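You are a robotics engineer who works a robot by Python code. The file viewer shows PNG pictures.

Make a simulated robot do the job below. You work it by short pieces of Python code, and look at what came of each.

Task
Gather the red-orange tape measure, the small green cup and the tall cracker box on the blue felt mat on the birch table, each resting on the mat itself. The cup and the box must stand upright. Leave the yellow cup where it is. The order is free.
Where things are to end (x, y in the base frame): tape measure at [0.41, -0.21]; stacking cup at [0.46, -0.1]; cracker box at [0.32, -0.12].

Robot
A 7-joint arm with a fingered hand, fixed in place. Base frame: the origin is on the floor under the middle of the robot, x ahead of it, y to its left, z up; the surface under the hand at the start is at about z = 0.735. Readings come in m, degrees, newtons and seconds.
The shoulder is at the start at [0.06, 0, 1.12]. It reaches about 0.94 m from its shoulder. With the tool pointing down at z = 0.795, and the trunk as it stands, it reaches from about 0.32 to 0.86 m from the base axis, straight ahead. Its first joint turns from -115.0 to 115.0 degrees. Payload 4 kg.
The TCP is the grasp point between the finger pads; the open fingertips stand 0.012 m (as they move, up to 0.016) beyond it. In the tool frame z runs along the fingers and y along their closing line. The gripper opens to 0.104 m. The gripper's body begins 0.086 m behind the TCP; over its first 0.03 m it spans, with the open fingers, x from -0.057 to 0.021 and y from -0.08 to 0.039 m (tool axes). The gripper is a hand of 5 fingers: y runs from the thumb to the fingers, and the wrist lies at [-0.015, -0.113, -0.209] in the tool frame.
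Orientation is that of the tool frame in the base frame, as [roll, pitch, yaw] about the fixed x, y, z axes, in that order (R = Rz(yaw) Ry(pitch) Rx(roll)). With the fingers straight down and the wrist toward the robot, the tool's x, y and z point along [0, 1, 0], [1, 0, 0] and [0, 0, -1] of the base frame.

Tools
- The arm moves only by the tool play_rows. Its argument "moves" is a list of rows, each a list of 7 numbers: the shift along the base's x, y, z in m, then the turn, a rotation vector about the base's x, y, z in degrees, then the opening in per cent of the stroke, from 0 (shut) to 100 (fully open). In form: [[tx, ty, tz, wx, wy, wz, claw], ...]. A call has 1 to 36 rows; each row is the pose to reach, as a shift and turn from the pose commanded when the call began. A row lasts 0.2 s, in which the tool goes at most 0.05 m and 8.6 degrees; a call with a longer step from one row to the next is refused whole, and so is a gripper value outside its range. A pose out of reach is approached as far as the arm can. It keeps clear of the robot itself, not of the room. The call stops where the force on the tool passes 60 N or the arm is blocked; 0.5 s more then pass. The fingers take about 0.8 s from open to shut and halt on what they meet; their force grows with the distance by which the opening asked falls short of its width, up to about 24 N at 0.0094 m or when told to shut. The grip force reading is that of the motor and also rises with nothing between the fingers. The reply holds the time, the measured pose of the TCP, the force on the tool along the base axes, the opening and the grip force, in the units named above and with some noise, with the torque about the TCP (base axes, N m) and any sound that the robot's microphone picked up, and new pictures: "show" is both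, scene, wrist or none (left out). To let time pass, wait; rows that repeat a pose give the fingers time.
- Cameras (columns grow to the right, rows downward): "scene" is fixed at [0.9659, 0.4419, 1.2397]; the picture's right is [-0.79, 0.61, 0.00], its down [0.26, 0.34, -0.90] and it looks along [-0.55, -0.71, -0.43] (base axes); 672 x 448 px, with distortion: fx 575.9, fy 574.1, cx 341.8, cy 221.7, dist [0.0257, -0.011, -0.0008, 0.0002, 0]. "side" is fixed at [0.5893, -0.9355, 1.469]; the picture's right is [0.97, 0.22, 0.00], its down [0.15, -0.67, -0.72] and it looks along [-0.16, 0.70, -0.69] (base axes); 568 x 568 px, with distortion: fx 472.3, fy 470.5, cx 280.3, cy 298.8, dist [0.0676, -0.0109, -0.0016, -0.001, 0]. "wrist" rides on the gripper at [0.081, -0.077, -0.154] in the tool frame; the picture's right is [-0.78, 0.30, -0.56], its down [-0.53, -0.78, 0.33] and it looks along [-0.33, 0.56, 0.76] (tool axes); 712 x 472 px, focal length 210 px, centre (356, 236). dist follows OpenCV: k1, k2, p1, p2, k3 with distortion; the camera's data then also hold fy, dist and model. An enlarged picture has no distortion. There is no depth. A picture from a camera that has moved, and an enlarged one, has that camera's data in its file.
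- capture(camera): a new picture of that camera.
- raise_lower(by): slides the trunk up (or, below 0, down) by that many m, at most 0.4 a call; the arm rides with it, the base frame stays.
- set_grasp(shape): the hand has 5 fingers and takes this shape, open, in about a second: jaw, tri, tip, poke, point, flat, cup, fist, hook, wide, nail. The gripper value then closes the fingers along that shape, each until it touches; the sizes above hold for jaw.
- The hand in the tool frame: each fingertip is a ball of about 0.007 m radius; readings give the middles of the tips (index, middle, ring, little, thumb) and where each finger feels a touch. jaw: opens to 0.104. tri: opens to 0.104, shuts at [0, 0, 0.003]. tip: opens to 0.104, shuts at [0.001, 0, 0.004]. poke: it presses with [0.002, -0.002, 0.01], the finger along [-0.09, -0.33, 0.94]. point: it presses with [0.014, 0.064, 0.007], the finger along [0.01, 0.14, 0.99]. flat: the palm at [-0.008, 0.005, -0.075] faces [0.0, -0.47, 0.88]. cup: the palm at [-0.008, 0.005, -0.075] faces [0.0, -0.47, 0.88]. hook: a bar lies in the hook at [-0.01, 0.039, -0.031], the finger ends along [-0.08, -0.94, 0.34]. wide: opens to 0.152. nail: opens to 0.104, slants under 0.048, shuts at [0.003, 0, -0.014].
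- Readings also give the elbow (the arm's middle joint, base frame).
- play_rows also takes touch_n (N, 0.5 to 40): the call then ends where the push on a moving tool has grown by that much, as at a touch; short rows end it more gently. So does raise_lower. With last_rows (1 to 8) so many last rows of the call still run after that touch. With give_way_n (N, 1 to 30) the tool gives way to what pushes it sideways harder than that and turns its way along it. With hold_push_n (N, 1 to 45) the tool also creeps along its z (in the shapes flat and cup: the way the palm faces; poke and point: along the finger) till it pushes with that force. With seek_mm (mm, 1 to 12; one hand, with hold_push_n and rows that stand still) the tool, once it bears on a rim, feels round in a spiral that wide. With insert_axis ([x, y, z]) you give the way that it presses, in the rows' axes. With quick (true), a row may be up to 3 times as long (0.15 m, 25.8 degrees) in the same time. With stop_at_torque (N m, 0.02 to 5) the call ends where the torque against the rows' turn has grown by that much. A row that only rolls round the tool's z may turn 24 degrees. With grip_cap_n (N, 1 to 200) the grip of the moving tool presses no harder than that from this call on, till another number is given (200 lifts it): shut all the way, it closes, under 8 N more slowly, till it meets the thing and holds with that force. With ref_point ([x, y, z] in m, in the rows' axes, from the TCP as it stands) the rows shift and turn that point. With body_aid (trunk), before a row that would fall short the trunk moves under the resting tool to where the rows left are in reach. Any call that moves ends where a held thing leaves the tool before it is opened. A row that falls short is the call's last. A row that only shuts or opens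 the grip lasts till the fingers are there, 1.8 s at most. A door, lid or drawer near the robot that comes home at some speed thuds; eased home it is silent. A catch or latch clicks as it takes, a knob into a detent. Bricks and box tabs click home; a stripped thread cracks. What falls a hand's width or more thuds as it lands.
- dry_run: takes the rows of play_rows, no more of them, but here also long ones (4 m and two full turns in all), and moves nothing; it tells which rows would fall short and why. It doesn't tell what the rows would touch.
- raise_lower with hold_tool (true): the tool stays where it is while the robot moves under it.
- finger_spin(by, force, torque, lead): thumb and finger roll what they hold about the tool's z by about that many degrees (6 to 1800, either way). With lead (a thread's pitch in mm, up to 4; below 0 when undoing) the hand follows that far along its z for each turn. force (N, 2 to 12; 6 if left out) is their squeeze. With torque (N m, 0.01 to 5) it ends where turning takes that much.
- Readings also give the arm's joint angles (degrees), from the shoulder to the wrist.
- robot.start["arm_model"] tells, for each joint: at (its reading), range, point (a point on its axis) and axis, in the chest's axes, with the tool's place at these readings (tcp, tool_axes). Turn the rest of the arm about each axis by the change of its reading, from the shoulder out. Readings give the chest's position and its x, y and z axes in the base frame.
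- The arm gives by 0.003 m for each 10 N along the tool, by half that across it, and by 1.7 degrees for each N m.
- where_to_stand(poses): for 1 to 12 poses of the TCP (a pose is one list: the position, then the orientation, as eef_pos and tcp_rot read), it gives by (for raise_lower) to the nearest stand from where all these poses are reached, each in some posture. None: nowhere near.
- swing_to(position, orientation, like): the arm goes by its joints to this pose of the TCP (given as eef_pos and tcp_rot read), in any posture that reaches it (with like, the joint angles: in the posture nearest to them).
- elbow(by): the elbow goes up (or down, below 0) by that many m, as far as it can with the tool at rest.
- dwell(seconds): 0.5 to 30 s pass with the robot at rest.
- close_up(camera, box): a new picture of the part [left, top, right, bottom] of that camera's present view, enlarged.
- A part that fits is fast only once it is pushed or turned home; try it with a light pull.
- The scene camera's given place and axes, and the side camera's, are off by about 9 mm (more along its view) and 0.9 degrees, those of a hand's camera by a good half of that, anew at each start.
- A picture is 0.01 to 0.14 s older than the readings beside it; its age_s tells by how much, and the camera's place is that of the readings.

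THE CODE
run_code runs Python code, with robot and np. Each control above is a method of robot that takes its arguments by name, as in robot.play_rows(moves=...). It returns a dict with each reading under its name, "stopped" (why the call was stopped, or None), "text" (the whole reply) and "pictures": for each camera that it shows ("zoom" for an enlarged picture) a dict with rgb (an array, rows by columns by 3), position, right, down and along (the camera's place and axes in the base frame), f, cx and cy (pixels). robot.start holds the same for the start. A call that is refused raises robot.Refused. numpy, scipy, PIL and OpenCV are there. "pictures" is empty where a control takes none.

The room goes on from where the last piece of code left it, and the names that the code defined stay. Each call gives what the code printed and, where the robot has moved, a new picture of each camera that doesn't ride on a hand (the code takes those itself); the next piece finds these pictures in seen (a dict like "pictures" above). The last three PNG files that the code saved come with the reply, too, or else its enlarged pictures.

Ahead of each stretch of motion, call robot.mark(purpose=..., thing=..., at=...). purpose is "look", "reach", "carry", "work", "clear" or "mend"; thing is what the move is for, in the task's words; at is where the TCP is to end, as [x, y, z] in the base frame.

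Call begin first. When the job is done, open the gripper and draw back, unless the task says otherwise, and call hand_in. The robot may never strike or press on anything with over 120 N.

Request:
begin()

```text
The code runs in /workdir/runs/start0.
time: 0.0
eef_pos: [0.5873, -0.3134, 1.0602]
tcp_rot: [-179.9, 0.0, 90.0]
force: [0.0, -0.3, 0.5]
wrist_torque: [-0.01, 0.01, 0.02]
width: 0.1033
gripper_force: 0.0
shape: jaw
fingertips: [[0.0061, 0.0573, 0.0032], [-0.011, 0.059, 0.003], [-0.0279, 0.059, 0.0001], [-0.0435, 0.057, -0.0191], [-0.0001, -0.0585, 0.0019]]
joint angles: [62.0, 40.4, 37.8, 77.0, -2.8, 38.1, -36.2]
elbow: [0.1669, -0.2, 1.3836]
trunk travel left (down, up): [-0.7, 0.29]
chest position: [0.0017, -0.0012, 1.1204]
chest axes: [[1.0, -0.0002, -0.0013], [0.0002, 1.0, 0.0007], [0.0013, -0.0007, 1.0]]
at 0 s; pictures: scene, side
```

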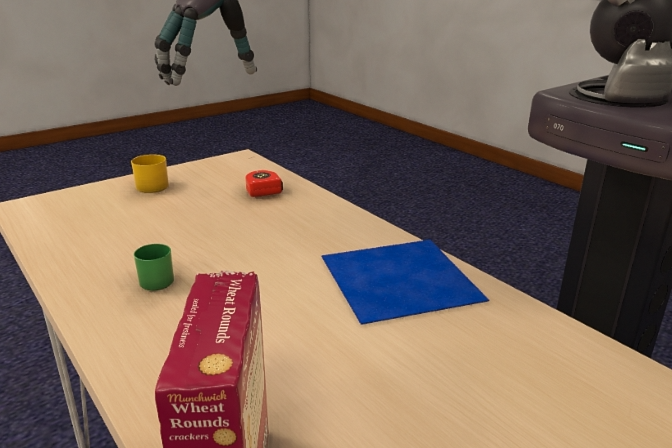

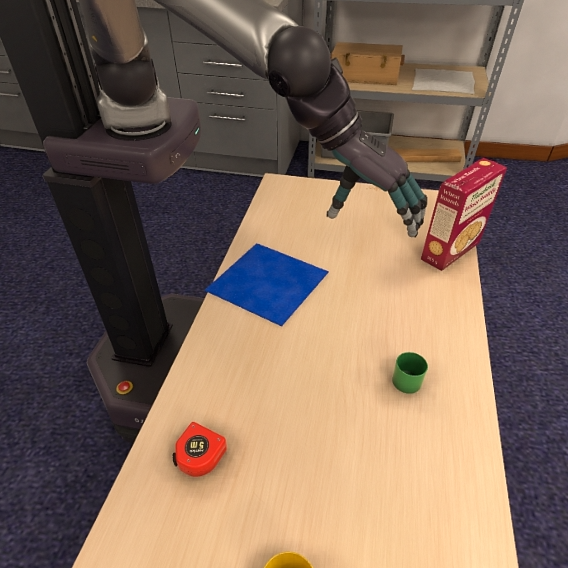

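```python
import numpy as np, cv2
from PIL import Image
print(robot.start.keys())
for k,v in robot.start.items():
    if k!='pictures' and k!='text': print(k,v)
for c,p in robot.start['pictures'].items():
    print(c,{k:(v if k!='rgb' else v.shape) for k,v in p.items()})
w=robot.capture(camera='wrist')
print(w['text'])
p=w['pictures']['wrist']
print({k:(v if k!='rgb' else v.shape) for k,v in p.items()})
Image.fromarray(p['rgb']).save('w0.png')
```

```text
dict_keys(['stopped', 'text', 'time', 'eef_pos', 'tcp_rot', 'force', 'wrist_torque', 'width', 'gripper_force', 'shape', 'fingertips', 'joint angles', 'elbow', 'trunk travel left (down, up)', 'chest position', 'chest axes', 'pictures', 'arm_model'])
stopped None
time 0.0
eef_pos [0.5873, -0.3134, 1.0602]
tcp_rot [-179.9, 0.0, 90.0]
force [0.0, -0.3, 0.5]
wrist_torque [-0.01, 0.01, 0.02]
width 0.1033
gripper_force 0.0
shape jaw
fingertips [[0.0061, 0.0573, 0.0032], [-0.011, 0.059, 0.003], [-0.0279, 0.059, 0.0001], [-0.0435, 0.057, -0.0191], [-0.0001, -0.0585, 0.0019]]
joint angles [62.0, 40.4, 37.8, 77.0, -2.8, 38.1, -36.2]
elbow [0.1669, -0.2, 1.3836]
trunk travel left (down, up) [-0.7, 0.29]
chest position [0.0017, -0.0012, 1.1204]
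chest axes [[1.0, -0.0002, -0.0013], [0.0002, 1.0, 0.0007], [0.0013, -0.0007, 1.0]]
arm_model {'at': [61.99, 40.43, 37.83, 77.02, -2.77, 38.13, -36.24], 'range': [[-112.0, 112.0], [-18.0, 155.0], [-147.0, 147.0], [2.0, 152.0], [-164.0, 164.0], [-115.0, 115.0], [-172.0, 172.0]], 'point': [[0.0587, 0.0007, -0.0998], [0.0586, 0.0008, 0.0002], [0.0904, -0.0593, 0.0802], [0.1648, -0.1994, 0.2669], [0.2624, -0.2404, 0.2303], [0.4699, -0.3273, 0.1525], [0.5121, -0.3274, 0.0966]], 'axis': [[0.0013, -0.0007, -1.0], [0.8829, 0.4696, 0.0008], [0.3035, -0.572, 0.762], [0.4776, 0.7834, 0.3978], [0.8716, -0.3654, -0.3268], [0.4717, 0.8067, 0.356], [0.6031, -0.0006, -0.7977]], 'slides': [False, False, False, False, False, False, False], 'tcp': [0.5837, -0.3125, -0.0566], 'tool_axes': [[0.0002, 1.0, -0.0006], [1.0, -0.0002, 0.0016], [0.0016, -0.0006, -1.0]]}
scene {'position': array([0.9659, 0.4419, 1.2397]), 'right': array([-0.7903,  0.6127,  0.    ]), 'down': array([ 0.2639,  0.3403, -0.9025]), 'along': array([-0.553 , -0.7133, -0.4306]), 'f': 575.9, 'cx': 341.8, 'cy': 221.7, 'fy': 574.1, 'dist': array([ 0.0257, -0.011 , -0.0008,  0.0002,  0.    ]), 'model': 'radial', 'age_s': 0.109, 'rgb': (448, 672, 3)}
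wrist {'position': array([ 0.5095, -0.2327,  1.2163]), 'right': array([ 0.2965, -0.7769,  0.5555]), 'down': array([-0.7774, -0.5343, -0.3322]), 'along': array([ 0.5548, -0.3333, -0.7624]), 'f': 209.7, 'cx': 356.0, 'cy': 236.0, 'age_s': 0.097, 'rgb': (472, 712, 3)}
side {'position': array([ 0.5893, -0.9355,  1.469 ]), 'right': array([0.9749, 0.2225, 0.    ]), 'down': array([ 0.1539, -0.6742, -0.7223]), 'along': array([-0.1607,  0.7042, -0.6915]), 'f': 472.3, 'cx': 280.3, 'cy': 298.8, 'fy': 470.5, 'dist': array([ 0.0676, -0.0109, -0.0016, -0.001 ,  0.    ]), 'model': 'radial', 'age_s': 0.119, 'rgb': (568, 568, 3)}
taken
{'position': array([ 0.5095, -0.2327,  1.2163]), 'right': array([ 0.2965, -0.7769,  0.5555]), 'down': array([-0.7774, -0.5343, -0.3322]), 'along': array([ 0.5548, -0.3333, -0.7624]), 'f': 209.7, 'cx': 356.0, 'cy': 236.0, 'age_s': 0.097, 'rgb': (472, 712, 3)}
at 0 s; pictures: w0.png
```

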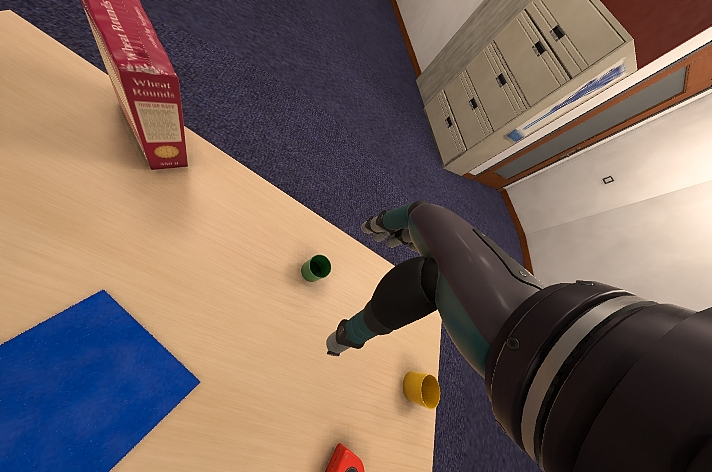

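```python
S=robot.start['pictures']
Z={}
def zoom(cam,box,name):
    r=robot.close_up(camera=cam,box=box)
    p=r['pictures']['zoom']; Z[name]=p
    Image.fromarray(p['rgb']).save(name+'.png')
    print(name,{k:(v if k!='rgb' else v.shape) for k,v in p.items()})
    return p
zoom('side',[400,140,540,280],'side_box')
zoom('scene',[120,250,320,448],'scene_box')
zoom('wrist',[50,0,230,180],'wrist_box')
```

```text
side_box {'position': array([ 0.5893, -0.9355,  1.469 ]), 'right': array([0.9749, 0.2225, 0.    ]), 'down': array([ 0.1539, -0.6742, -0.7223]), 'along': array([-0.1607,  0.7042, -0.6915]), 'f': 1929.1, 'cx': -479.3, 'cy': 642.9, 'age_s': 0.119, 'rgb': (568, 568, 3)}
scene_box {'position': array([0.9659, 0.4419, 1.2397]), 'right': array([-0.7903,  0.6127,  0.    ]), 'down': array([ 0.2639,  0.3403, -0.9025]), 'along': array([-0.553 , -0.7133, -0.4306]), 'f': 1302.8, 'cx': 610.5, 'cy': -64.3, 'age_s': 0.109, 'rgb': (448, 672, 3)}
wrist_box {'position': array([ 0.5095, -0.2327,  1.2163]), 'right': array([ 0.2965, -0.7769,  0.5555]), 'down': array([-0.7774, -0.5343, -0.3322]), 'along': array([ 0.5548, -0.3333, -0.7624]), 'f': 550.0, 'cx': 922.4, 'cy': 618.8, 'age_s': 0.097, 'rgb': (472, 712, 3)}
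at 0 s; pictures: side_box.png, scene_box.png, wrist_box.png
```

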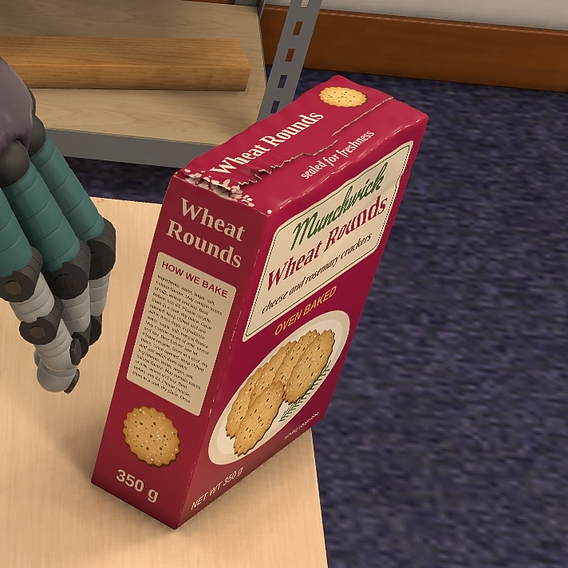

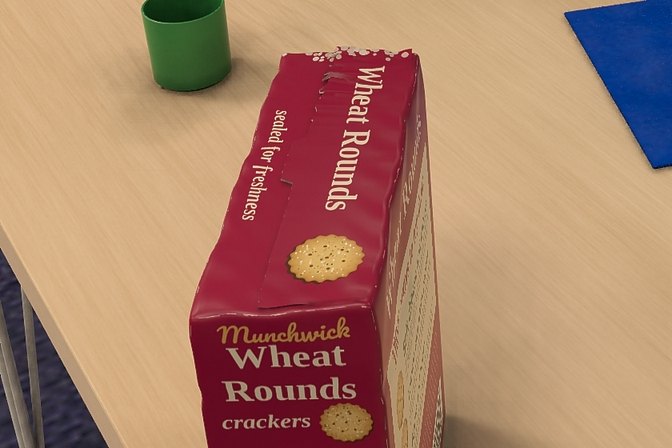

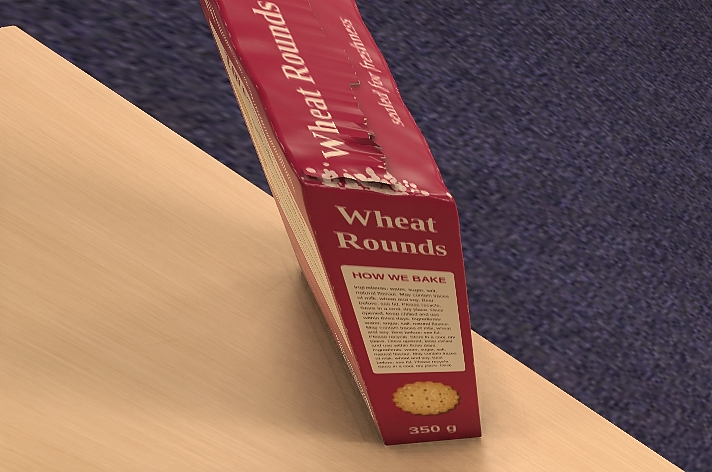

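```python
zoom('side',[370,330,460,420],'side_cup')
zoom('scene',[105,230,210,300],'scene_cup')
zoom('wrist',[270,235,360,295],'wrist_cup')
```

```text
side_cup {'position': array([ 0.5893, -0.9355,  1.469 ]), 'right': array([0.9749, 0.2225, 0.    ]), 'down': array([ 0.1539, -0.6742, -0.7223]), 'along': array([-0.1607,  0.7042, -0.6915]), 'f': 2981.1, 'cx': -560.3, 'cy': -196.5, 'age_s': 0.119, 'rgb': (568, 568, 3)}
scene_cup {'position': array([0.9659, 0.4419, 1.2397]), 'right': array([-0.7903,  0.6127,  0.    ]), 'down': array([ 0.2639,  0.3403, -0.9025]), 'along': array([-0.553 , -0.7133, -0.4306]), 'f': 3679.0, 'cx': 1509.7, 'cy': -53.4, 'age_s': 0.109, 'rgb': (448, 672, 3)}
wrist_cup {'position': array([ 0.5095, -0.2327,  1.2163]), 'right': array([ 0.2965, -0.7769,  0.5555]), 'down': array([-0.7774, -0.5343, -0.3322]), 'along': array([ 0.5548, -0.3333, -0.7624]), 'f': 1650.0, 'cx': 678.5, 'cy': 7.9, 'age_s': 0.097, 'rgb': (472, 712, 3)}
at 0 s; pictures: side_cup.png, scene_cup.png, wrist_cup.png
```

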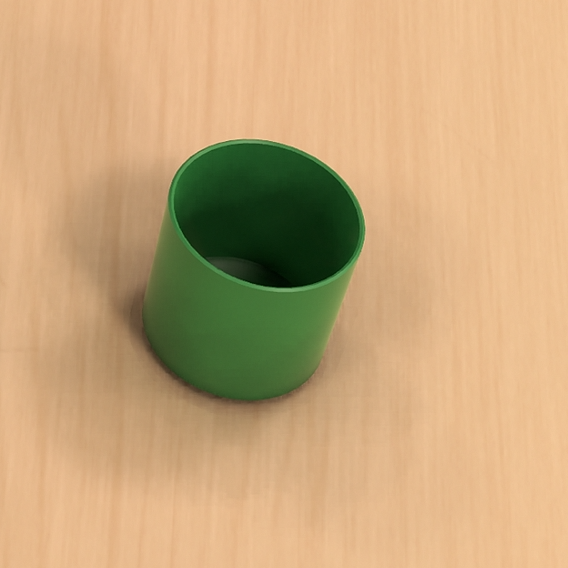

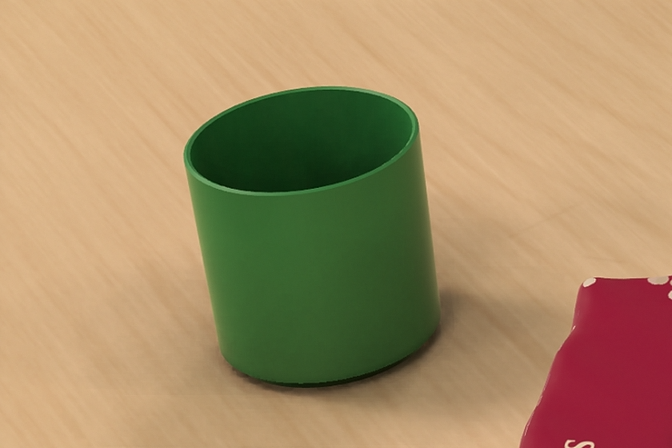

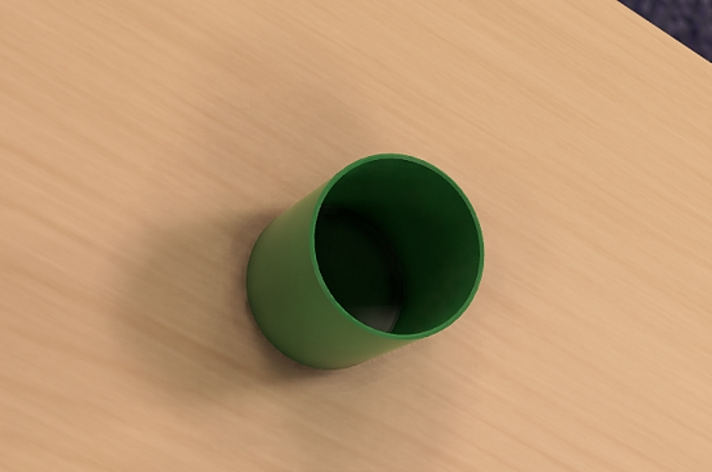

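```python
zoom('side',[155,405,250,500],'side_tape')
zoom('scene',[210,150,322,225],'scene_tape')
zoom('wrist',[290,400,400,472],'wrist_tape')
```

```text
side_tape {'position': array([ 0.5893, -0.9355,  1.469 ]), 'right': array([0.9749, 0.2225, 0.    ]), 'down': array([ 0.1539, -0.6742, -0.7223]), 'along': array([-0.1607,  0.7042, -0.6915]), 'f': 2840.7, 'cx': 747.6, 'cy': -635.9, 'age_s': 0.119, 'rgb': (568, 568, 3)}
scene_tape {'position': array([0.9659, 0.4419, 1.2397]), 'right': array([-0.7903,  0.6127,  0.    ]), 'down': array([ 0.2639,  0.3403, -0.9025]), 'along': array([-0.553 , -0.7133, -0.4306]), 'f': 3431.1, 'cx': 787.1, 'cy': 427.9, 'age_s': 0.109, 'rgb': (448, 672, 3)}
wrist_tape {'position': array([ 0.5095, -0.2327,  1.2163]), 'right': array([ 0.2965, -0.7769,  0.5555]), 'down': array([-0.7774, -0.5343, -0.3322]), 'along': array([ 0.5548, -0.3333, -0.7624]), 'f': 1357.6, 'cx': 427.2, 'cy': -1055.6, 'age_s': 0.097, 'rgb': (472, 712, 3)}
at 0 s; pictures: side_tape.png, scene_tape.png, wrist_tape.png
```

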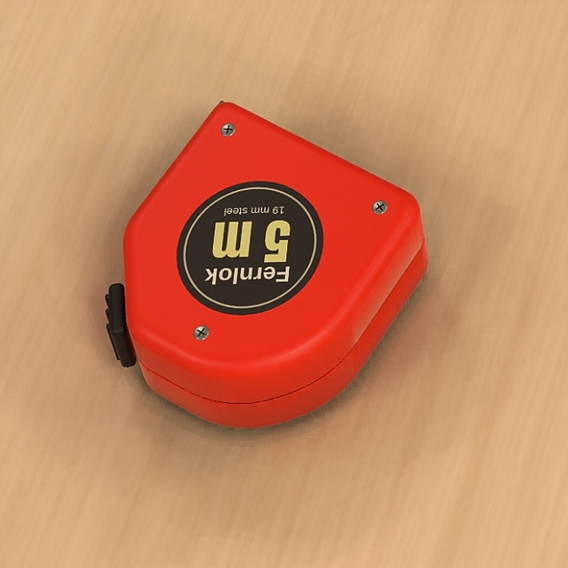

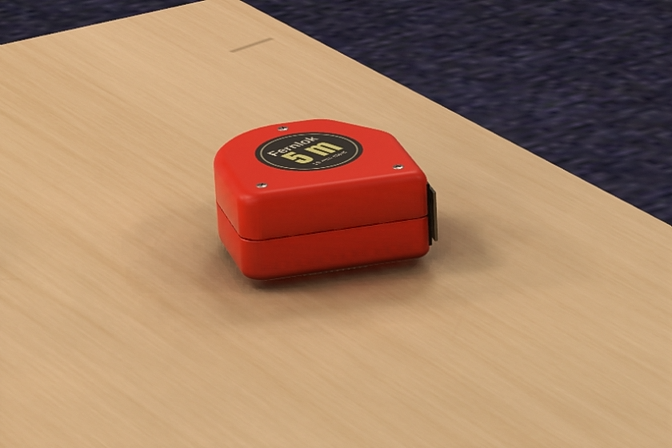

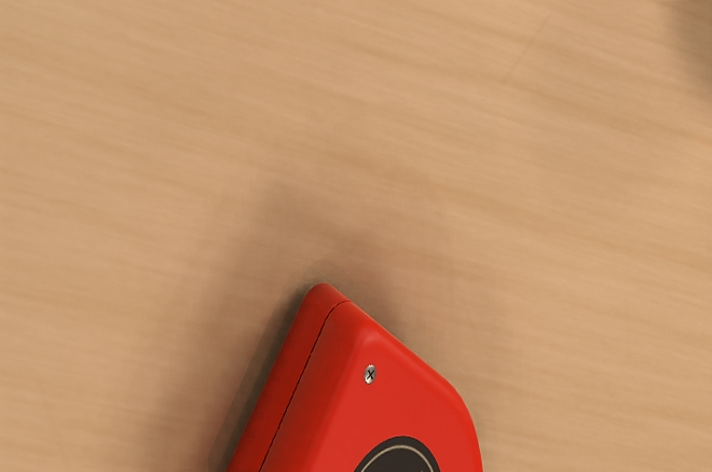

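```python
zoom('side',[195,215,340,360],'side_mat')
zoom('scene',[305,215,505,348],'scene_mat')
zoom('wrist',[0,280,290,472],'wrist_mat')
```

```text
side_mat {'position': array([ 0.5893, -0.9355,  1.469 ]), 'right': array([0.9749, 0.2225, 0.    ]), 'down': array([ 0.1539, -0.6742, -0.7223]), 'along': array([-0.1607,  0.7042, -0.6915]), 'f': 1846.1, 'cx': 333.4, 'cy': 327.9, 'age_s': 0.119, 'rgb': (568, 568, 3)}
scene_mat {'position': array([0.9659, 0.4419, 1.2397]), 'right': array([-0.7903,  0.6127,  0.    ]), 'down': array([ 0.2639,  0.3403, -0.9025]), 'along': array([-0.553 , -0.7133, -0.4306]), 'f': 1935.4, 'cx': 124.1, 'cy': 22.5, 'age_s': 0.109, 'rgb': (448, 672, 3)}
wrist_mat {'position': array([ 0.5095, -0.2327,  1.2163]), 'right': array([ 0.2965, -0.7769,  0.5555]), 'down': array([-0.7774, -0.5343, -0.3322]), 'along': array([ 0.5548, -0.3333, -0.7624]), 'f': 515.0, 'cx': 874.0, 'cy': -107.4, 'age_s': 0.097, 'rgb': (472, 712, 3)}
at 0 s; pictures: side_mat.png, scene_mat.png, wrist_mat.png
```

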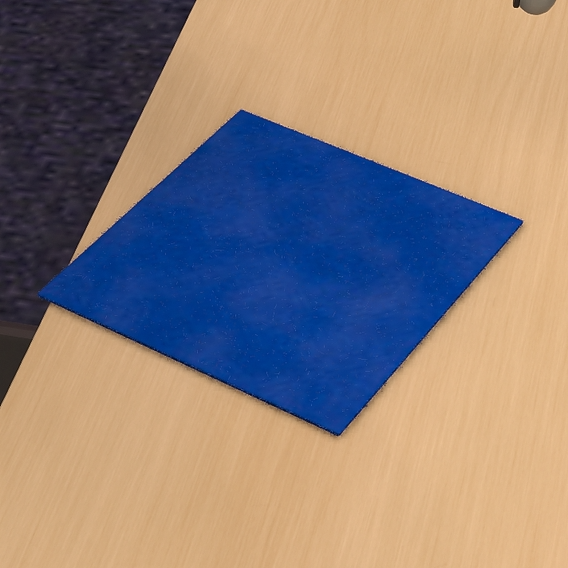

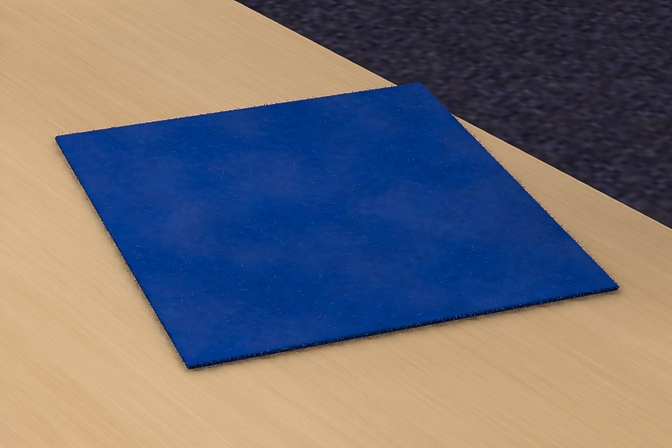

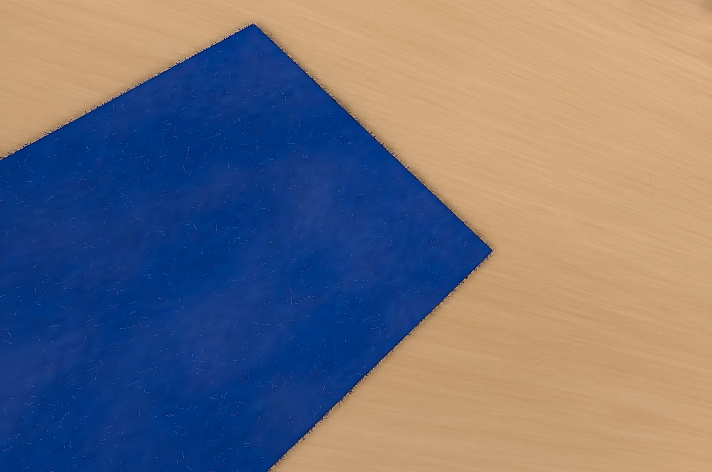

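```python
from scipy.spatial.transform import Rotation as Rot
from scipy.optimize import least_squares
def ray(p,uv):
    if 'dist' in p:
        K=np.array([[p['f'],0,p['cx']],[0,p['fy'],p['cy']],[0,0,1.]])
        x,y=cv2.undistortPoints(np.array([[uv]],float),K,np.array(p['dist']))[0,0]
    else:
        x=(uv[0]-p['cx'])/p['f']; y=(uv[1]-p['cy'])/p['f']
    d=x*np.array(p['right'])+y*np.array(p['down'])+np.array(p['along'])
    return np.array(p['position']),d/np.linalg.norm(d)
def onz(p,uv,z):
    o,d=ray(p,uv); return o+d*(z-o[2])/d[2]
def tri(obs):
    A=np.zeros((3,3));b=np.zeros(3);R=[]
    for n,uv in obs:
        o,d=ray(Z[n] if isinstance(n,str) else n,uv); M=np.eye(3)-np.outer(d,d);A+=M;b+=M@o;R.append((o,M))
    X=np.linalg.solve(A,b)
    return X,[round(float(np.linalg.norm(M@(X-o))),4) for o,M in R]
np.set_printoptions(precision=4,suppress=True)
OBS={
'matA':[('side_mat',(241,110)),('scene_mat',(619,286))],
'matB':[('side_mat',(523,220)),('scene_mat',(188,364)),('wrist_mat',(254,24))],
'matC':[('side_mat',(339,433)),('scene_mat',(55,136)),('wrist_mat',(492,251))],
'matD':[('side_mat',(39,294)),('scene_mat',(421,82))],
'screw1':[('side_tape',(380,207)),('scene_tape',(262,185)),('wrist_tape',(370,374))],
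'screw2':[('side_tape',(228,129)),('scene_tape',(398,167))],
'screw3':[('side_tape',(201,333)),('scene_tape',(282,128))],
'cuprim':[('side_cup',(267,215)),('scene_cup',(301,141)),('wrist_cup',(398,246))],
'boxTnl':[('side_box',(174,175)),('scene_box',(417,54)),('wrist_box',(302,181))],
'boxTnr':[('side_box',(269,213)),('scene_box',(282,55)),('wrist_box',(453,196))],
'boxTfr':[('side_box',(428,116)),('scene_box',(191,317))],
'boxTfl':[('side_box',(338,75)),('scene_box',(374,308))],
'boxBnl':[('side_box',(91,482)),('wrist_box',(385,445))],
'boxBnr':[('side_box',(175,529)),('wrist_box',(482,436))],
'cracker':[('side_box',(343,97)),('scene_box',(326,258))],
}
for k,o in OBS.items(): print(k,*tri(o))
zoom('side',[315,155,435,275],'side_hand')
zoom('scene',[135,0,285,100],'scene_hand')
zoom('wrist',[270,195,520,365],'wrist_hand')
```

```text
matA [ 0.3195 -0.015   0.7448] [0.0022, 0.0022]
matB [ 0.5133 -0.0881  0.7467] [0.0036, 0.006, 0.004]
matC [ 0.4444 -0.2798  0.7492] [0.0017, 0.0062, 0.0055]
matD [ 0.2505 -0.2116  0.7479] [0.0004, 0.0004]
screw1 [ 0.4074 -0.573   0.7837] [0.0027, 0.0095, 0.0101]
screw2 [ 0.362  -0.5662  0.7888] [0.0012, 0.0012]
screw3 [ 0.3765 -0.6239  0.7902] [0.0013, 0.0013]
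cuprim [ 0.7014 -0.3676  0.7998] [0.0016, 0.0129, 0.0117]
boxTnl [0.722  0.0032 0.9471] [0.007, 0.0092, 0.0093]
boxTnr [ 0.7692 -0.0265  0.9485] [0.0072, 0.0114, 0.0106]
boxTfr [0.8657 0.1054 0.9498] [0.0081, 0.0081]
boxTfl [0.819  0.138  0.9513] [0.0068, 0.0068]
boxBnl [0.7146 0.0018 0.7489] [0.0059, 0.0059]
boxBnr [ 0.7623 -0.0303  0.7476] [0.0063, 0.0063]
cracker [0.8199 0.1084 0.9532] [0.0077, 0.0077]
side_hand {'position': array([ 0.5893, -0.9355,  1.469 ]), 'right': array([0.9749, 0.2225, 0.    ]), 'down': array([ 0.1539, -0.6742, -0.7223]), 'along': array([-0.1607,  0.7042, -0.6915]), 'f': 2242.5, 'cx': -162.9, 'cy': 680.1, 'age_s': 0.119, 'rgb': (568, 568, 3)}
scene_hand {'position': array([0.9659, 0.4419, 1.2397]), 'right': array([-0.7903,  0.6127,  0.    ]), 'down': array([ 0.2639,  0.3403, -0.9025]), 'along': array([-0.553 , -0.7133, -0.4306]), 'f': 2583.2, 'cx': 924.7, 'cy': 992.7, 'age_s': 0.109, 'rgb': (448, 672, 3)}
wrist_hand {'position': array([ 0.5095, -0.2327,  1.2163]), 'right': array([ 0.2965, -0.7769,  0.5555]), 'down': array([-0.7774, -0.5343, -0.3322]), 'along': array([ 0.5548, -0.3333, -0.7624]), 'f': 582.3, 'cx': 247.7, 'cy': 113.8, 'age_s': 0.097, 'rgb': (472, 712, 3)}
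at 0 s; pictures: side_hand.png, scene_hand.png, wrist_hand.png
```

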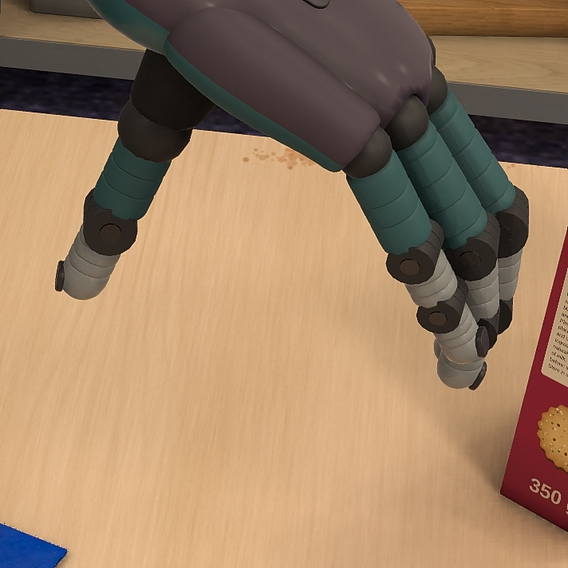

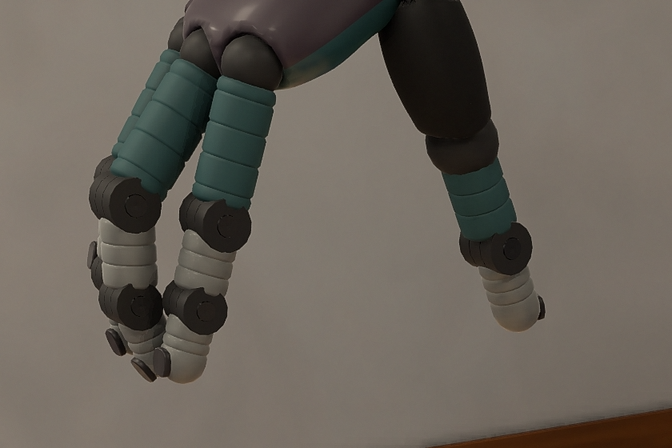

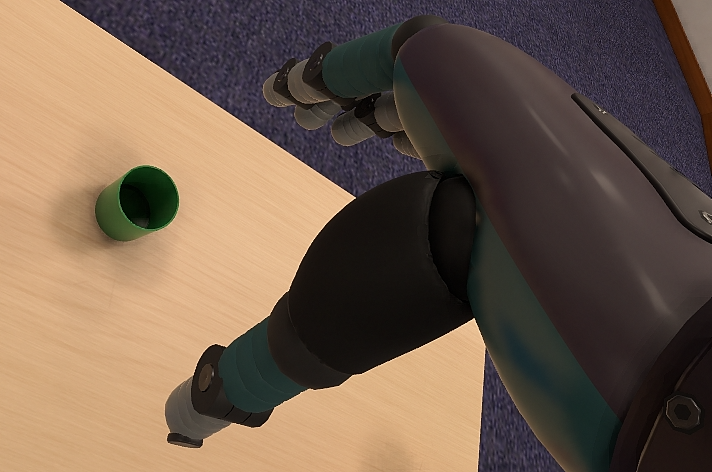

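```python
def Rm(rpy): return Rot.from_euler('xyz',rpy,degrees=True).as_matrix()
def proj(p,X):
    d=np.array(X)-p['position']; x=d@p['right']/(d@p['along']); y=d@p['down']/(d@p['along'])
    if 'dist' in p:
        k1,k2,p1,p2,k3=p['dist']; r2=x*x+y*y; s=1+k1*r2+k2*r2*r2
        x,y=x*s+2*p1*x*y+p2*(r2+2*x*x),y*s+p1*(r2+2*y*y)+2*p2*x*y
    return np.array([p['cx']+p['f']*x,p['cy']+p.get('fy',p['f'])*y])
st=robot.start
R0=Rm(st['tcp_rot']);P0=np.array(st['eef_pos'])
tips=[P0+R0@np.array(t) for t in st['fingertips']]
for n in ['side_hand','scene_hand','wrist_hand']:
    print(n,[proj(Z[n],t).round(0) for t in tips])
KNOWN=[(tips[4],'side_hand',(84,279)),(tips[4],'scene_hand',(516,309)),(tips[4],'wrist_hand',(187,418)),
       (tips[0],'scene_hand',(185,362)),(tips[0],'wrist_hand',(279,90)),(tips[2],'side_hand',(458,368))]
cams=['side','scene','wrist']
def corr(p,c):
    Rc=Rot.from_rotvec(c[3:]).as_matrix(); q=dict(p)
    q['position']=np.array(p['position'])+c[:3]
    for k in ['right','down','along']: q[k]=Rc@np.array(p[k])
    return q
names=list(OBS)
def res(v):
    C={c:v[6*i:6*i+6] for i,c in enumerate(cams)}; X={n:v[19+3*i:22+3*i] for i,n in enumerate(names)}; zt=v[18]
    r=[]
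    for c in cams:
        s=0.55 if c=='wrist' else 1
        r+=list(C[c][:3]/(0.006*s))+list(C[c][3:]/(np.radians(0.55)*s))
    for n in names:
        for z,uv in OBS[n]:
            p=corr(Z[z],C[z.split('_')[0]]); d=np.linalg.norm(X[n]-p['position'])
            s=0.002 if n.startswith('boxT') else 0.001
            r+=list((proj(p,X[n])-uv)/p['f']*d/s)
    for T,z,uv in KNOWN:
        p=corr(Z[z],C[z.split('_')[0]]); d=np.linalg.norm(T-p['position'])
        r+=list((proj(p,T)-uv)/p['f']*d/0.0015)
    for n in ['matA','matB','matC','matD']: r.append((X[n][2]-zt-0.003)/0.001)
    for n in ['boxBnl','boxBnr']: r.append((X[n][2]-zt)/0.001)
    r+=[(X['screw1'][2]-X['screw2'][2])/0.001,(X['screw1'][2]-X['screw3'][2])/0.001]
    r+=list((X['boxTnl']-X['boxBnl'])[:2]/0.002)+list((X['boxTnr']-X['boxBnr'])[:2]/0.002)
    r.append((zt-0.735)/0.003)
    return np.array(r)
v0=np.concatenate([np.zeros(18),[0.735]]+[tri(OBS[n])[0] for n in names])
sol=least_squares(res,v0);v=sol.x
print(sol.cost,len(sol.fun),np.abs(sol.fun).max())
CC={c:v[6*i:6*i+6] for i,c in enumerate(cams)}
for c in cams: print(c,CC[c][:3],np.degrees(CC[c][3:]))
print('zt',v[18])
XX={n:v[19+3*i:22+3*i] for i,n in enumerate(names)}
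for n in names: print(n,XX[n])
```

```text
side_hand [array([442., 314.]), array([445., 344.]), array([446., 368.]), array([449., 344.]), array([ 80., 275.])]
scene_hand [array([255., 422.]), array([226., 412.]), array([202., 393.]), array([181., 323.]), array([572., 365.])]
wrist_hand [array([273.,  82.]), array([307., 102.]), array([344., 123.]), array([407., 132.]), array([177., 411.])]
17.494581597458517 115 2.4979203169675603
side [-0.0027  0.0089 -0.    ] [-0.4273  0.4534 -0.3755]
scene [-0.015  -0.0004 -0.0101] [ 0.759   0.0757 -0.1857]
wrist [-0.0008  0.005   0.0059] [ 0.5235  0.0073 -0.2154]
zt 0.7328088089171357
matA [ 0.3131 -0.0011  0.7354]
matB [ 0.5089 -0.0734  0.736 ]
matC [ 0.4371 -0.2676  0.7358]
matD [ 0.2416 -0.1958  0.7356]
screw1 [ 0.3978 -0.5645  0.7698]
screw2 [ 0.3491 -0.5505  0.7697]
screw3 [ 0.3628 -0.609   0.7697]
cuprim [ 0.6963 -0.358   0.7886]
boxTnl [0.7211 0.0185 0.9407]
boxTnr [ 0.7675 -0.0138  0.9426]
boxTfr [0.8583 0.1119 0.9393]
boxTfl [0.8126 0.1456 0.9418]
boxBnl [0.7191 0.0197 0.7328]
boxBnr [ 0.7672 -0.0151  0.733 ]
cracker [0.8133 0.1166 0.9433]
at 0 s; pictures: none, as the robot has not moved
```

```python
def cz(n): return corr(Z[n],CC[n.split('_')[0]])
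def ortho(p,c,z,half=0.06,N=480):
    g=np.linspace(half,-half,N)
    Xg=c[0]+g[:,None]+0*g[None,:]; Yg=c[1]+g[None,:]+0*g[:,None]
    P=np.stack([Xg,Yg,np.full_like(Xg,z)],-1).reshape(-1,3)
    uv=proj(p,P).T.reshape(N,N,2).astype(np.float32)
    im=cv2.remap(p['rgb'],uv[...,0],uv[...,1],cv2.INTER_LINEAR).copy()
    for k in np.arange(-half,half+1e-6,0.01 if half<0.1 else 0.02):
        i=int(round((half-k)/(2*half)*(N-1)))
        col=(255,255,255) if abs(k)<1e-6 else (120,120,120)
        cv2.line(im,(i,0),(i,N),col,1);cv2.line(im,(0,i),(N,i),col,1)
    return im
Image.fromarray(np.hstack([ortho(cz(n),(0.37,-0.58),0.7697) for n in ['side_tape','scene_tape']])).save('o_tape.png')
Image.fromarray(np.hstack([ortho(cz(n),(0.6963,-0.358),0.7886,0.04,400) for n in ['side_cup','scene_cup','wrist_cup']])).save('o_cup.png')
Image.fromarray(np.hstack([ortho(cz(n),(0.79,0.066),0.942,0.10,400) for n in ['side_box','scene_box','wrist_box']])).save('o_box.png')
poses={'cup':[0.696,-0.358,0.765,180,0,74],'cupD':[0.46,-0.1,0.768,180,0,74],'tape':[0.372,-0.575,0.755,180,0,74],'tapeD':[0.41,-0.205,0.758,180,0,70],
'box':[0.79,0.066,0.905,180,0,54],'boxUp':[0.79,0.066,0.99,180,0,54],'boxD':[0.32,-0.12,0.908,180,0,70],'boxDup':[0.32,-0.12,0.99,180,0,70]}
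for k,p in poses.items(): print(k,robot.where_to_stand(poses=[p])['text'])
print(robot.where_to_stand(poses=list(poses.values()))['text'])
```

```text
cup by: -0.1
cupD by: 0.0
tape by: -0.1
tapeD by: 0.0
box by: 0.0
boxUp by: 0.0
boxD by: -0.2
boxDup by: -0.1
by: None
at 0 s; pictures: scene, side, o_tape.png, o_cup.png, o_box.png
```

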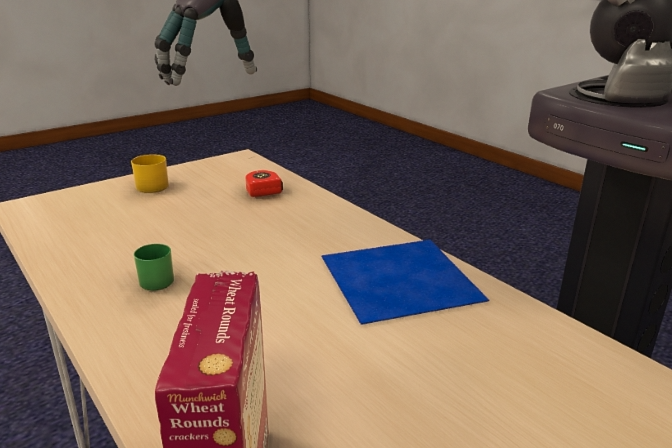

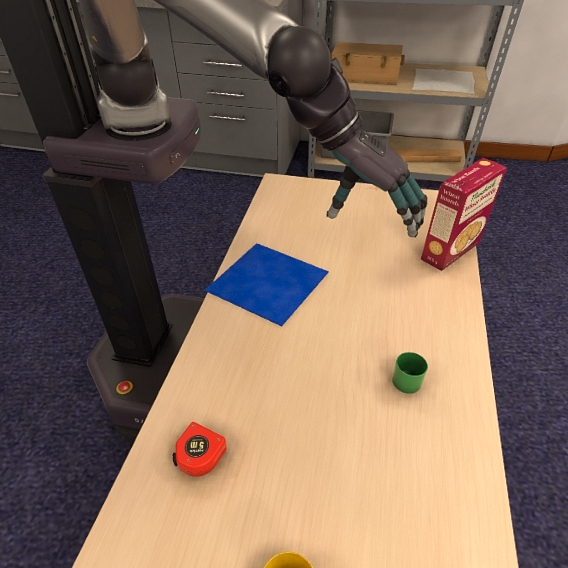

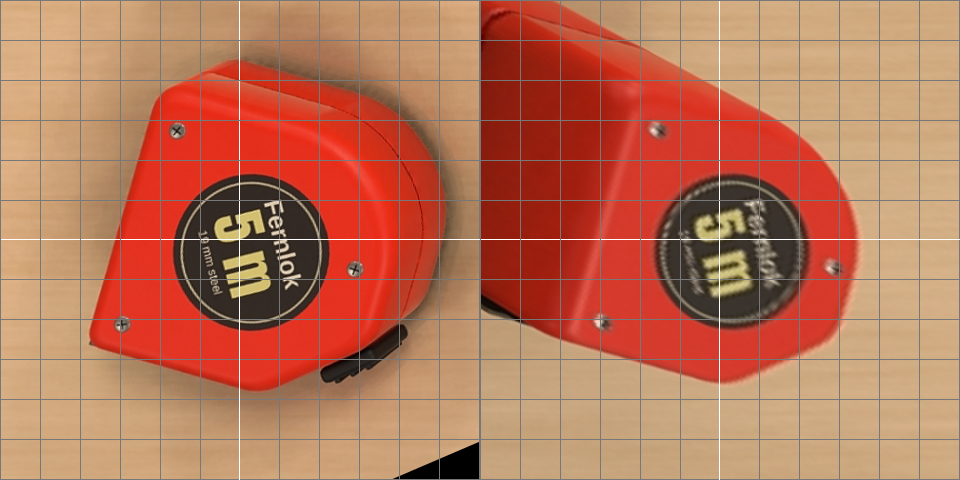

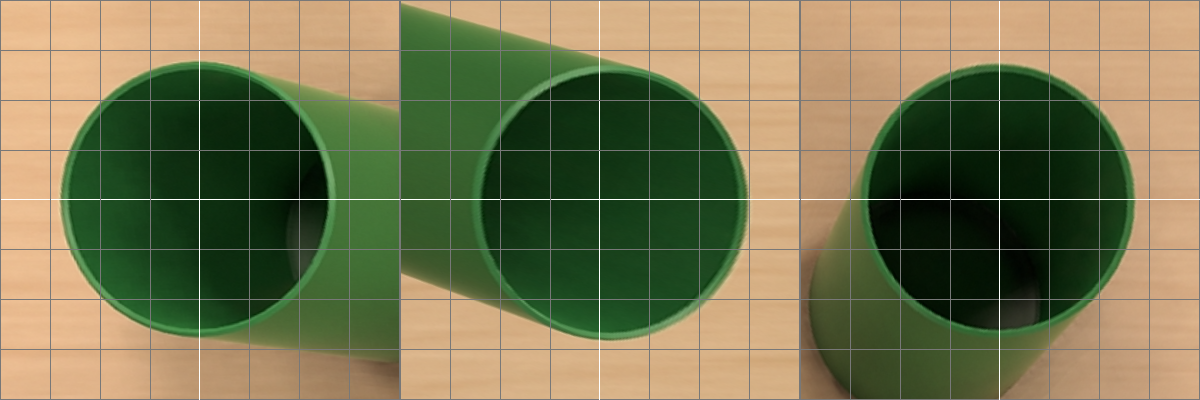

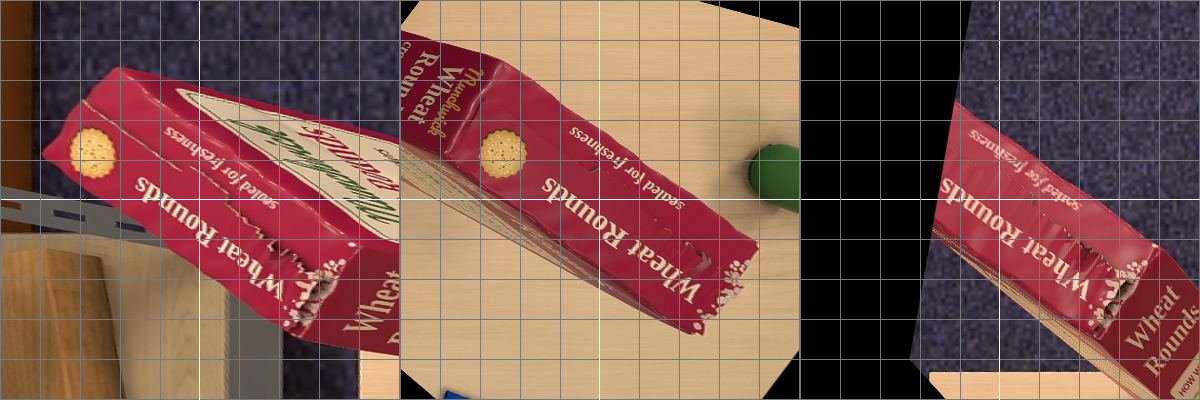

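```python
def rel(pos,rpy,g,P=None,R=None):
    P=P0 if P is None else P; R=R0 if R is None else R
    return list(np.array(pos)-P)+list(np.degrees(Rot.from_matrix(Rm(rpy)@R.T).as_rotvec()))+[g]
for k,p in poses.items():
    r=robot.dry_run(moves=[rel(p[:3],p[3:],100)])
    print(k,r['text'])
AM=st['arm_model']
def fk(q,chest=(0.0017,-0.0012,1.1204)):
    R=np.eye(3);t=np.zeros(3);pts=[]
    for i in range(7):
        a=np.array(AM['axis'][i]);a=a/np.linalg.norm(a);p=np.array(AM['point'][i])
        pts.append(R@p+t+chest)
        Ri=Rot.from_rotvec(a*np.radians(q[i]-AM['at'][i])).as_matrix()
        t=R@(p-Ri@p)+t;R=R@Ri
    return R@np.array(AM['tcp'])+t+chest,R@np.array(AM['tool_axes']).T,np.array(pts)
print(fk(AM['at']))
print(fk([0,0,0,0,0,0,0]))
```

```text
cup every row is in reach
fingertips at the last pose, as now bent (base frame): [[0.751, -0.368, 0.764], [0.748, -0.385, 0.763], [0.743, -0.401, 0.767], [0.737, -0.415, 0.786], [0.637, -0.342, 0.765]]
cupD every row is in reach
fingertips at the last pose, as now bent (base frame): [[0.515, -0.11, 0.767], [0.512, -0.127, 0.766], [0.507, -0.143, 0.77], [0.501, -0.157, 0.789], [0.401, -0.084, 0.768]]
tape every row is in reach
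fingertips at the last pose, as now bent (base frame): [[0.427, -0.585, 0.754], [0.424, -0.602, 0.753], [0.419, -0.618, 0.757], [0.413, -0.632, 0.776], [0.313, -0.559, 0.755]]
tapeD every row is in reach
fingertips at the last pose, as now bent (base frame): [[0.465, -0.219, 0.757], [0.46, -0.235, 0.756], [0.454, -0.251, 0.76], [0.447, -0.265, 0.779], [0.353, -0.185, 0.758]]
box every row is in reach
fingertips at the last pose, as now bent (base frame): [[0.838, 0.037, 0.904], [0.829, 0.023, 0.903], [0.819, 0.009, 0.907], [0.809, -0.002, 0.926], [0.74, 0.101, 0.905]]
boxUp every row is in reach
fingertips at the last pose, as now bent (base frame): [[0.838, 0.037, 0.989], [0.829, 0.023, 0.988], [0.819, 0.009, 0.992], [0.809, -0.002, 1.011], [0.74, 0.101, 0.99]]
boxD every row is in reach
fingertips at the last pose, as now bent (base frame): [[0.375, -0.134, 0.907], [0.37, -0.15, 0.906], [0.364, -0.166, 0.91], [0.357, -0.18, 0.929], [0.263, -0.1, 0.908]]
boxDup every row is in reach
fingertips at the last pose, as now bent (base frame): [[0.375, -0.134, 0.989], [0.37, -0.15, 0.988], [0.364, -0.166, 0.992], [0.357, -0.18, 1.011], [0.263, -0.1, 0.99]]
(array([ 0.5854, -0.3137,  1.0638]), array([[ 0.0002,  1.    ,  0.0016],
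       [ 1.    , -0.0002, -0.0006],
       [-0.0006,  0.0016, -1.    ]]), array([[ 0.0604, -0.0005,  1.0206],
       [ 0.0603, -0.0004,  1.1206],
       [ 0.0921, -0.0605,  1.2006],
       [ 0.1665, -0.2006,  1.3873],
       [ 0.2641, -0.2416,  1.3507],
       [ 0.4716, -0.3285,  1.2729],
       [ 0.5138, -0.3286,  1.217 ]]))
(array([0.0944, 0.0152, 2.0561]), array([[-0.0001, -0.7993,  0.6009],
       [ 1.    ,  0.0003,  0.0007],
       [-0.0007,  0.6009,  0.7993]]), array([[ 0.0604, -0.0005,  1.0206],
       [ 0.0603, -0.0004,  1.1206],
       [ 0.0601, -0.0004,  1.2256],
       [ 0.0598, -0.0002,  1.4706],
       [ 0.0596, -0.0002,  1.5826],
       [ 0.0594,  0.0001,  1.8206],
       [ 0.0593,  0.0001,  1.8907]]))
at 0 s; pictures: scene, side
```

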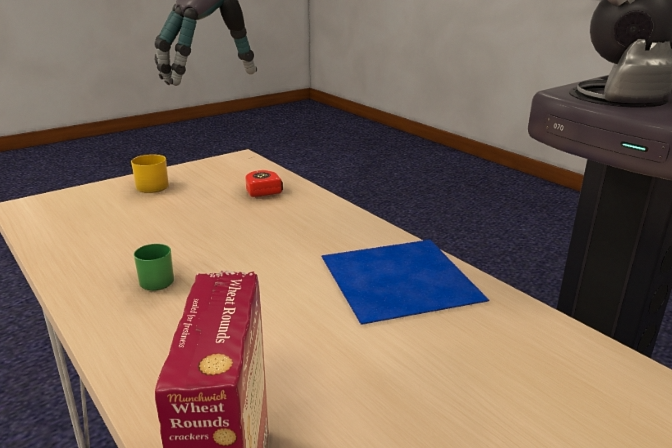

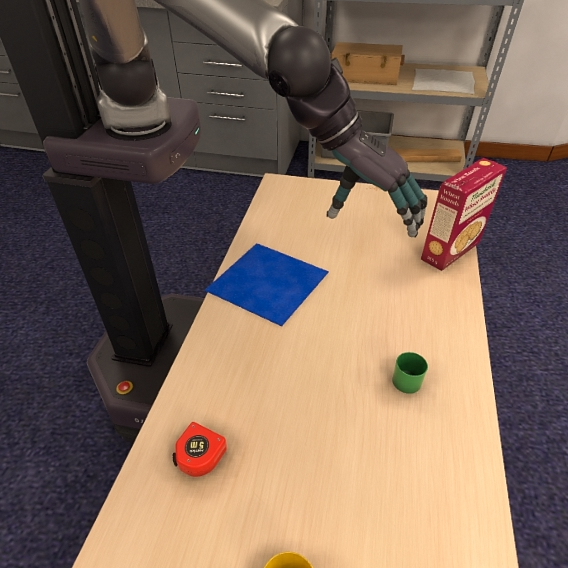

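```python
from scipy.spatial.transform import Slerp
from scipy.interpolate import BSpline
CUR={'P':P0.copy(),'R':R0.copy(),'g':100}
def bez(ctrl,n=400):
    ctrl=np.array(ctrl,float);k=min(3,len(ctrl)-1)
    t=np.r_[[0]*k,np.linspace(0,1,len(ctrl)-k+1),[1]*k]
    return BSpline(t,ctrl,k)(np.linspace(0,1,n))
def plan(ctrl,rpy=None,g=None,vmax=0.042,acc=0.012,dec=0.008,rot=(0.0,0.8),gw=(0,0.5),R1=None):
    P,R=CUR['P'],CUR['R']
    C=bez([P]+[np.array(c,float) for c in ctrl]); s=np.r_[0,np.cumsum(np.linalg.norm(np.diff(C,axis=0),axis=1))];L=s[-1]
    ss=np.linspace(0,L,2000); vv=np.minimum(vmax,np.minimum(np.sqrt(2*acc*ss+1e-6),np.sqrt(2*dec*(L-ss)+1e-6)))
    tt=np.r_[0,np.cumsum(np.diff(ss)/((vv[1:]+vv[:-1])/2))]; n=int(np.ceil(tt[-1]))
    si=np.interp(np.linspace(0,tt[-1],n+1)[1:],tt,ss)
    if R1 is None: R1=R if rpy is None else Rm(rpy)
    rv=np.degrees(Rot.from_matrix(R1@R.T).as_rotvec())
    g1=CUR['g'] if g is None else g
    sm=lambda u,a,b:(lambda x:x*x*(3-2*x))(np.clip((u-a)/(b-a),0,1))
    rows=[]
    for x in si:
        p=np.array([np.interp(x,s,C[:,i]) for i in range(3)])
        rows.append([float(a) for a in list(p-P)+list(rv*sm(x/L,*rot))+[CUR['g']+(g1-CUR['g'])*sm(x/L,*gw)]])
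    return rows
def play(rows,**kw):
    r=robot.play_rows(moves=rows,**kw)
    l=np.array(rows[-1])
    if r['stopped'] is None and 'hold_push_n' not in kw:
        CUR['P']=CUR['P']+l[:3];CUR['R']=Rot.from_rotvec(np.radians(l[3:6])).as_matrix()@CUR['R']
    else:
        CUR['P']=np.array(r['eef_pos']);CUR['R']=Rm(r['tcp_rot'])
    CUR['g']=l[6]
    print(r['text']);print('cmd',CUR['P'])
    return r
def wpic(name,box=None):
    if box is None: p=robot.capture(camera='wrist')['pictures']['wrist']
    else: p=robot.close_up(camera='wrist',box=box)['pictures']['zoom']
    Z[name]=p;Image.fromarray(p['rgb']).save(name+'.png');return p
def axes(yaw):
    R=Rm([180,0,yaw]);return R[:,0],R[:,1]
cup=np.array([0.6963,-0.358,0]);ex,ey=axes(74)
G=cup+0.002*ex+[0,0,0.771]
rows=plan([[0.66,-0.345,0.97],G+[0,0,0.11],G],[180,0,74],g=88,rot=(0,0.65))
print(len(rows),robot.dry_run(moves=rows)['text'])
robot.mark(purpose='reach',thing='small green cup',at=[float(a) for a in G])
r=play(rows)
wpic('wrist_1')
```

```text
12 every row is in reach
fingertips at the last pose, as now bent (base frame): [[0.752, -0.366, 0.77], [0.749, -0.383, 0.769], [0.744, -0.399, 0.773], [0.738, -0.413, 0.792], [0.638, -0.34, 0.771]]
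time: 3.6
eef_pos: [0.6949, -0.3552, 0.7713]
tcp_rot: [179.9, -0.3, 73.9]
force: [0.3, 1.2, -0.7]
wrist_torque: [0.0, 0.01, 0.01]
width: 0.0921
gripper_force: 0.0
shape: jaw
fingertips: [[0.0063, 0.053, 0.0039], [-0.011, 0.0529, 0.0032], [-0.0273, 0.0545, 0.0], [-0.0415, 0.0509, -0.0159], [-0.0004, -0.054, 0.0028]]
joint angles: [41.0, 78.9, 18.8, 49.7, -7.6, 17.9, -20.4]
elbow: [0.3182, -0.2281, 1.1868]
joints allow a turn about the tool's z of: [80.0, -40.0]
trunk travel left (down, up): [-0.7, 0.29]
chest position: [0.0012, -0.0016, 1.1197]
chest axes: [[1.0, 0.0, -0.0019], [0.0, 1.0, 0.0008], [0.0019, -0.0008, 1.0]]
cmd [ 0.6969 -0.3561  0.771 ]
at 4 s; pictures: scene, side, wrist_1.png
```

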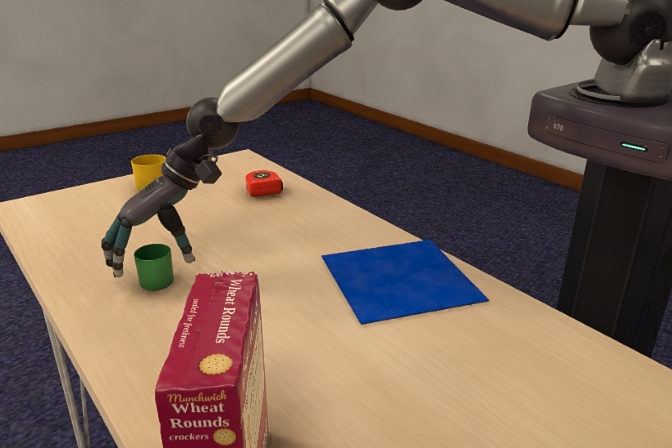

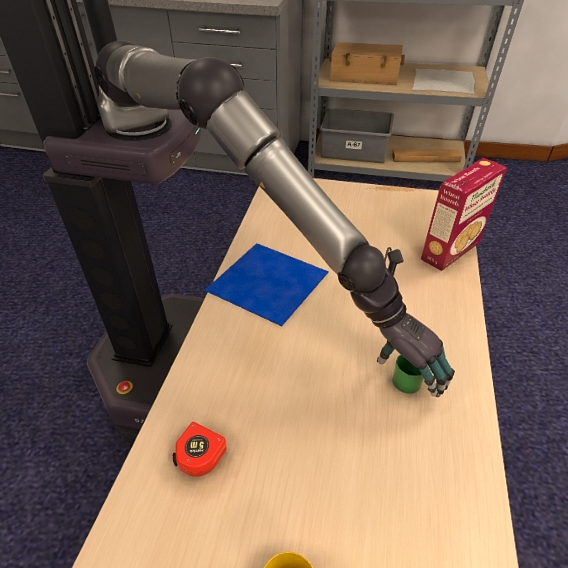

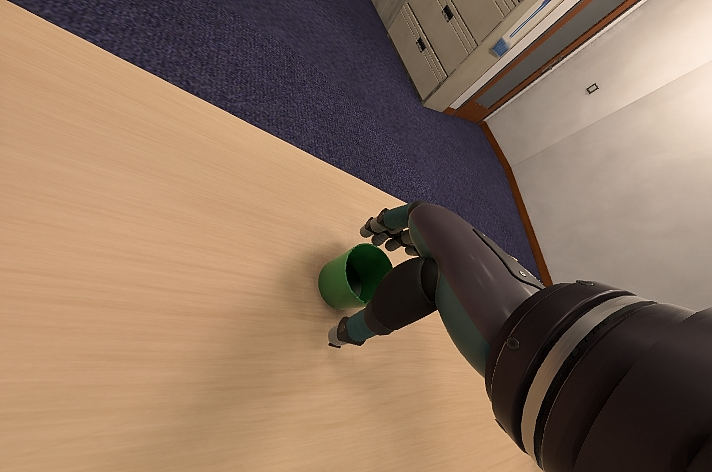

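```python
def cw(p,r):
    Rt=Rm(r['tcp_rot'])@R0.T
    return corr(p,np.r_[Rt@CC['wrist'][:3],Rt@CC['wrist'][3:]])
def draw(p,pts,name,circ=None):
    im=p['rgb'].copy()
    for X in pts:
        u=proj(p,X);cv2.circle(im,(int(round(u[0])),int(round(u[1]))),2,(255,0,255),-1)
    Image.fromarray(im).save(name+'.png')
def circle(c,rad,z,n=36): return [np.array([c[0]+rad*np.cos(a),c[1]+rad*np.sin(a),z]) for a in np.linspace(0,2*np.pi,n,endpoint=False)]
def tipsw(r): return [np.array(r['eef_pos'])+Rm(r['tcp_rot'])@np.array(t) for t in r['fingertips']]
pts=circle(cup,0.0275,0.7886)+circle(cup,0.026,0.733)+tipsw(r)
p=robot.close_up(camera='wrist',box=[260,205,480,355])['pictures']['zoom'];draw(cw(p,r),pts,'a')
p=robot.close_up(camera='scene',box=[80,200,230,300])['pictures']['zoom'];draw(corr(p,CC['scene']),pts,'b')
p=robot.close_up(camera='side',box=[360,310,470,420])['pictures']['zoom'];draw(corr(p,CC['side']),pts,'c')
```

```text
at 4 s; pictures: a.png, b.png, c.png
```

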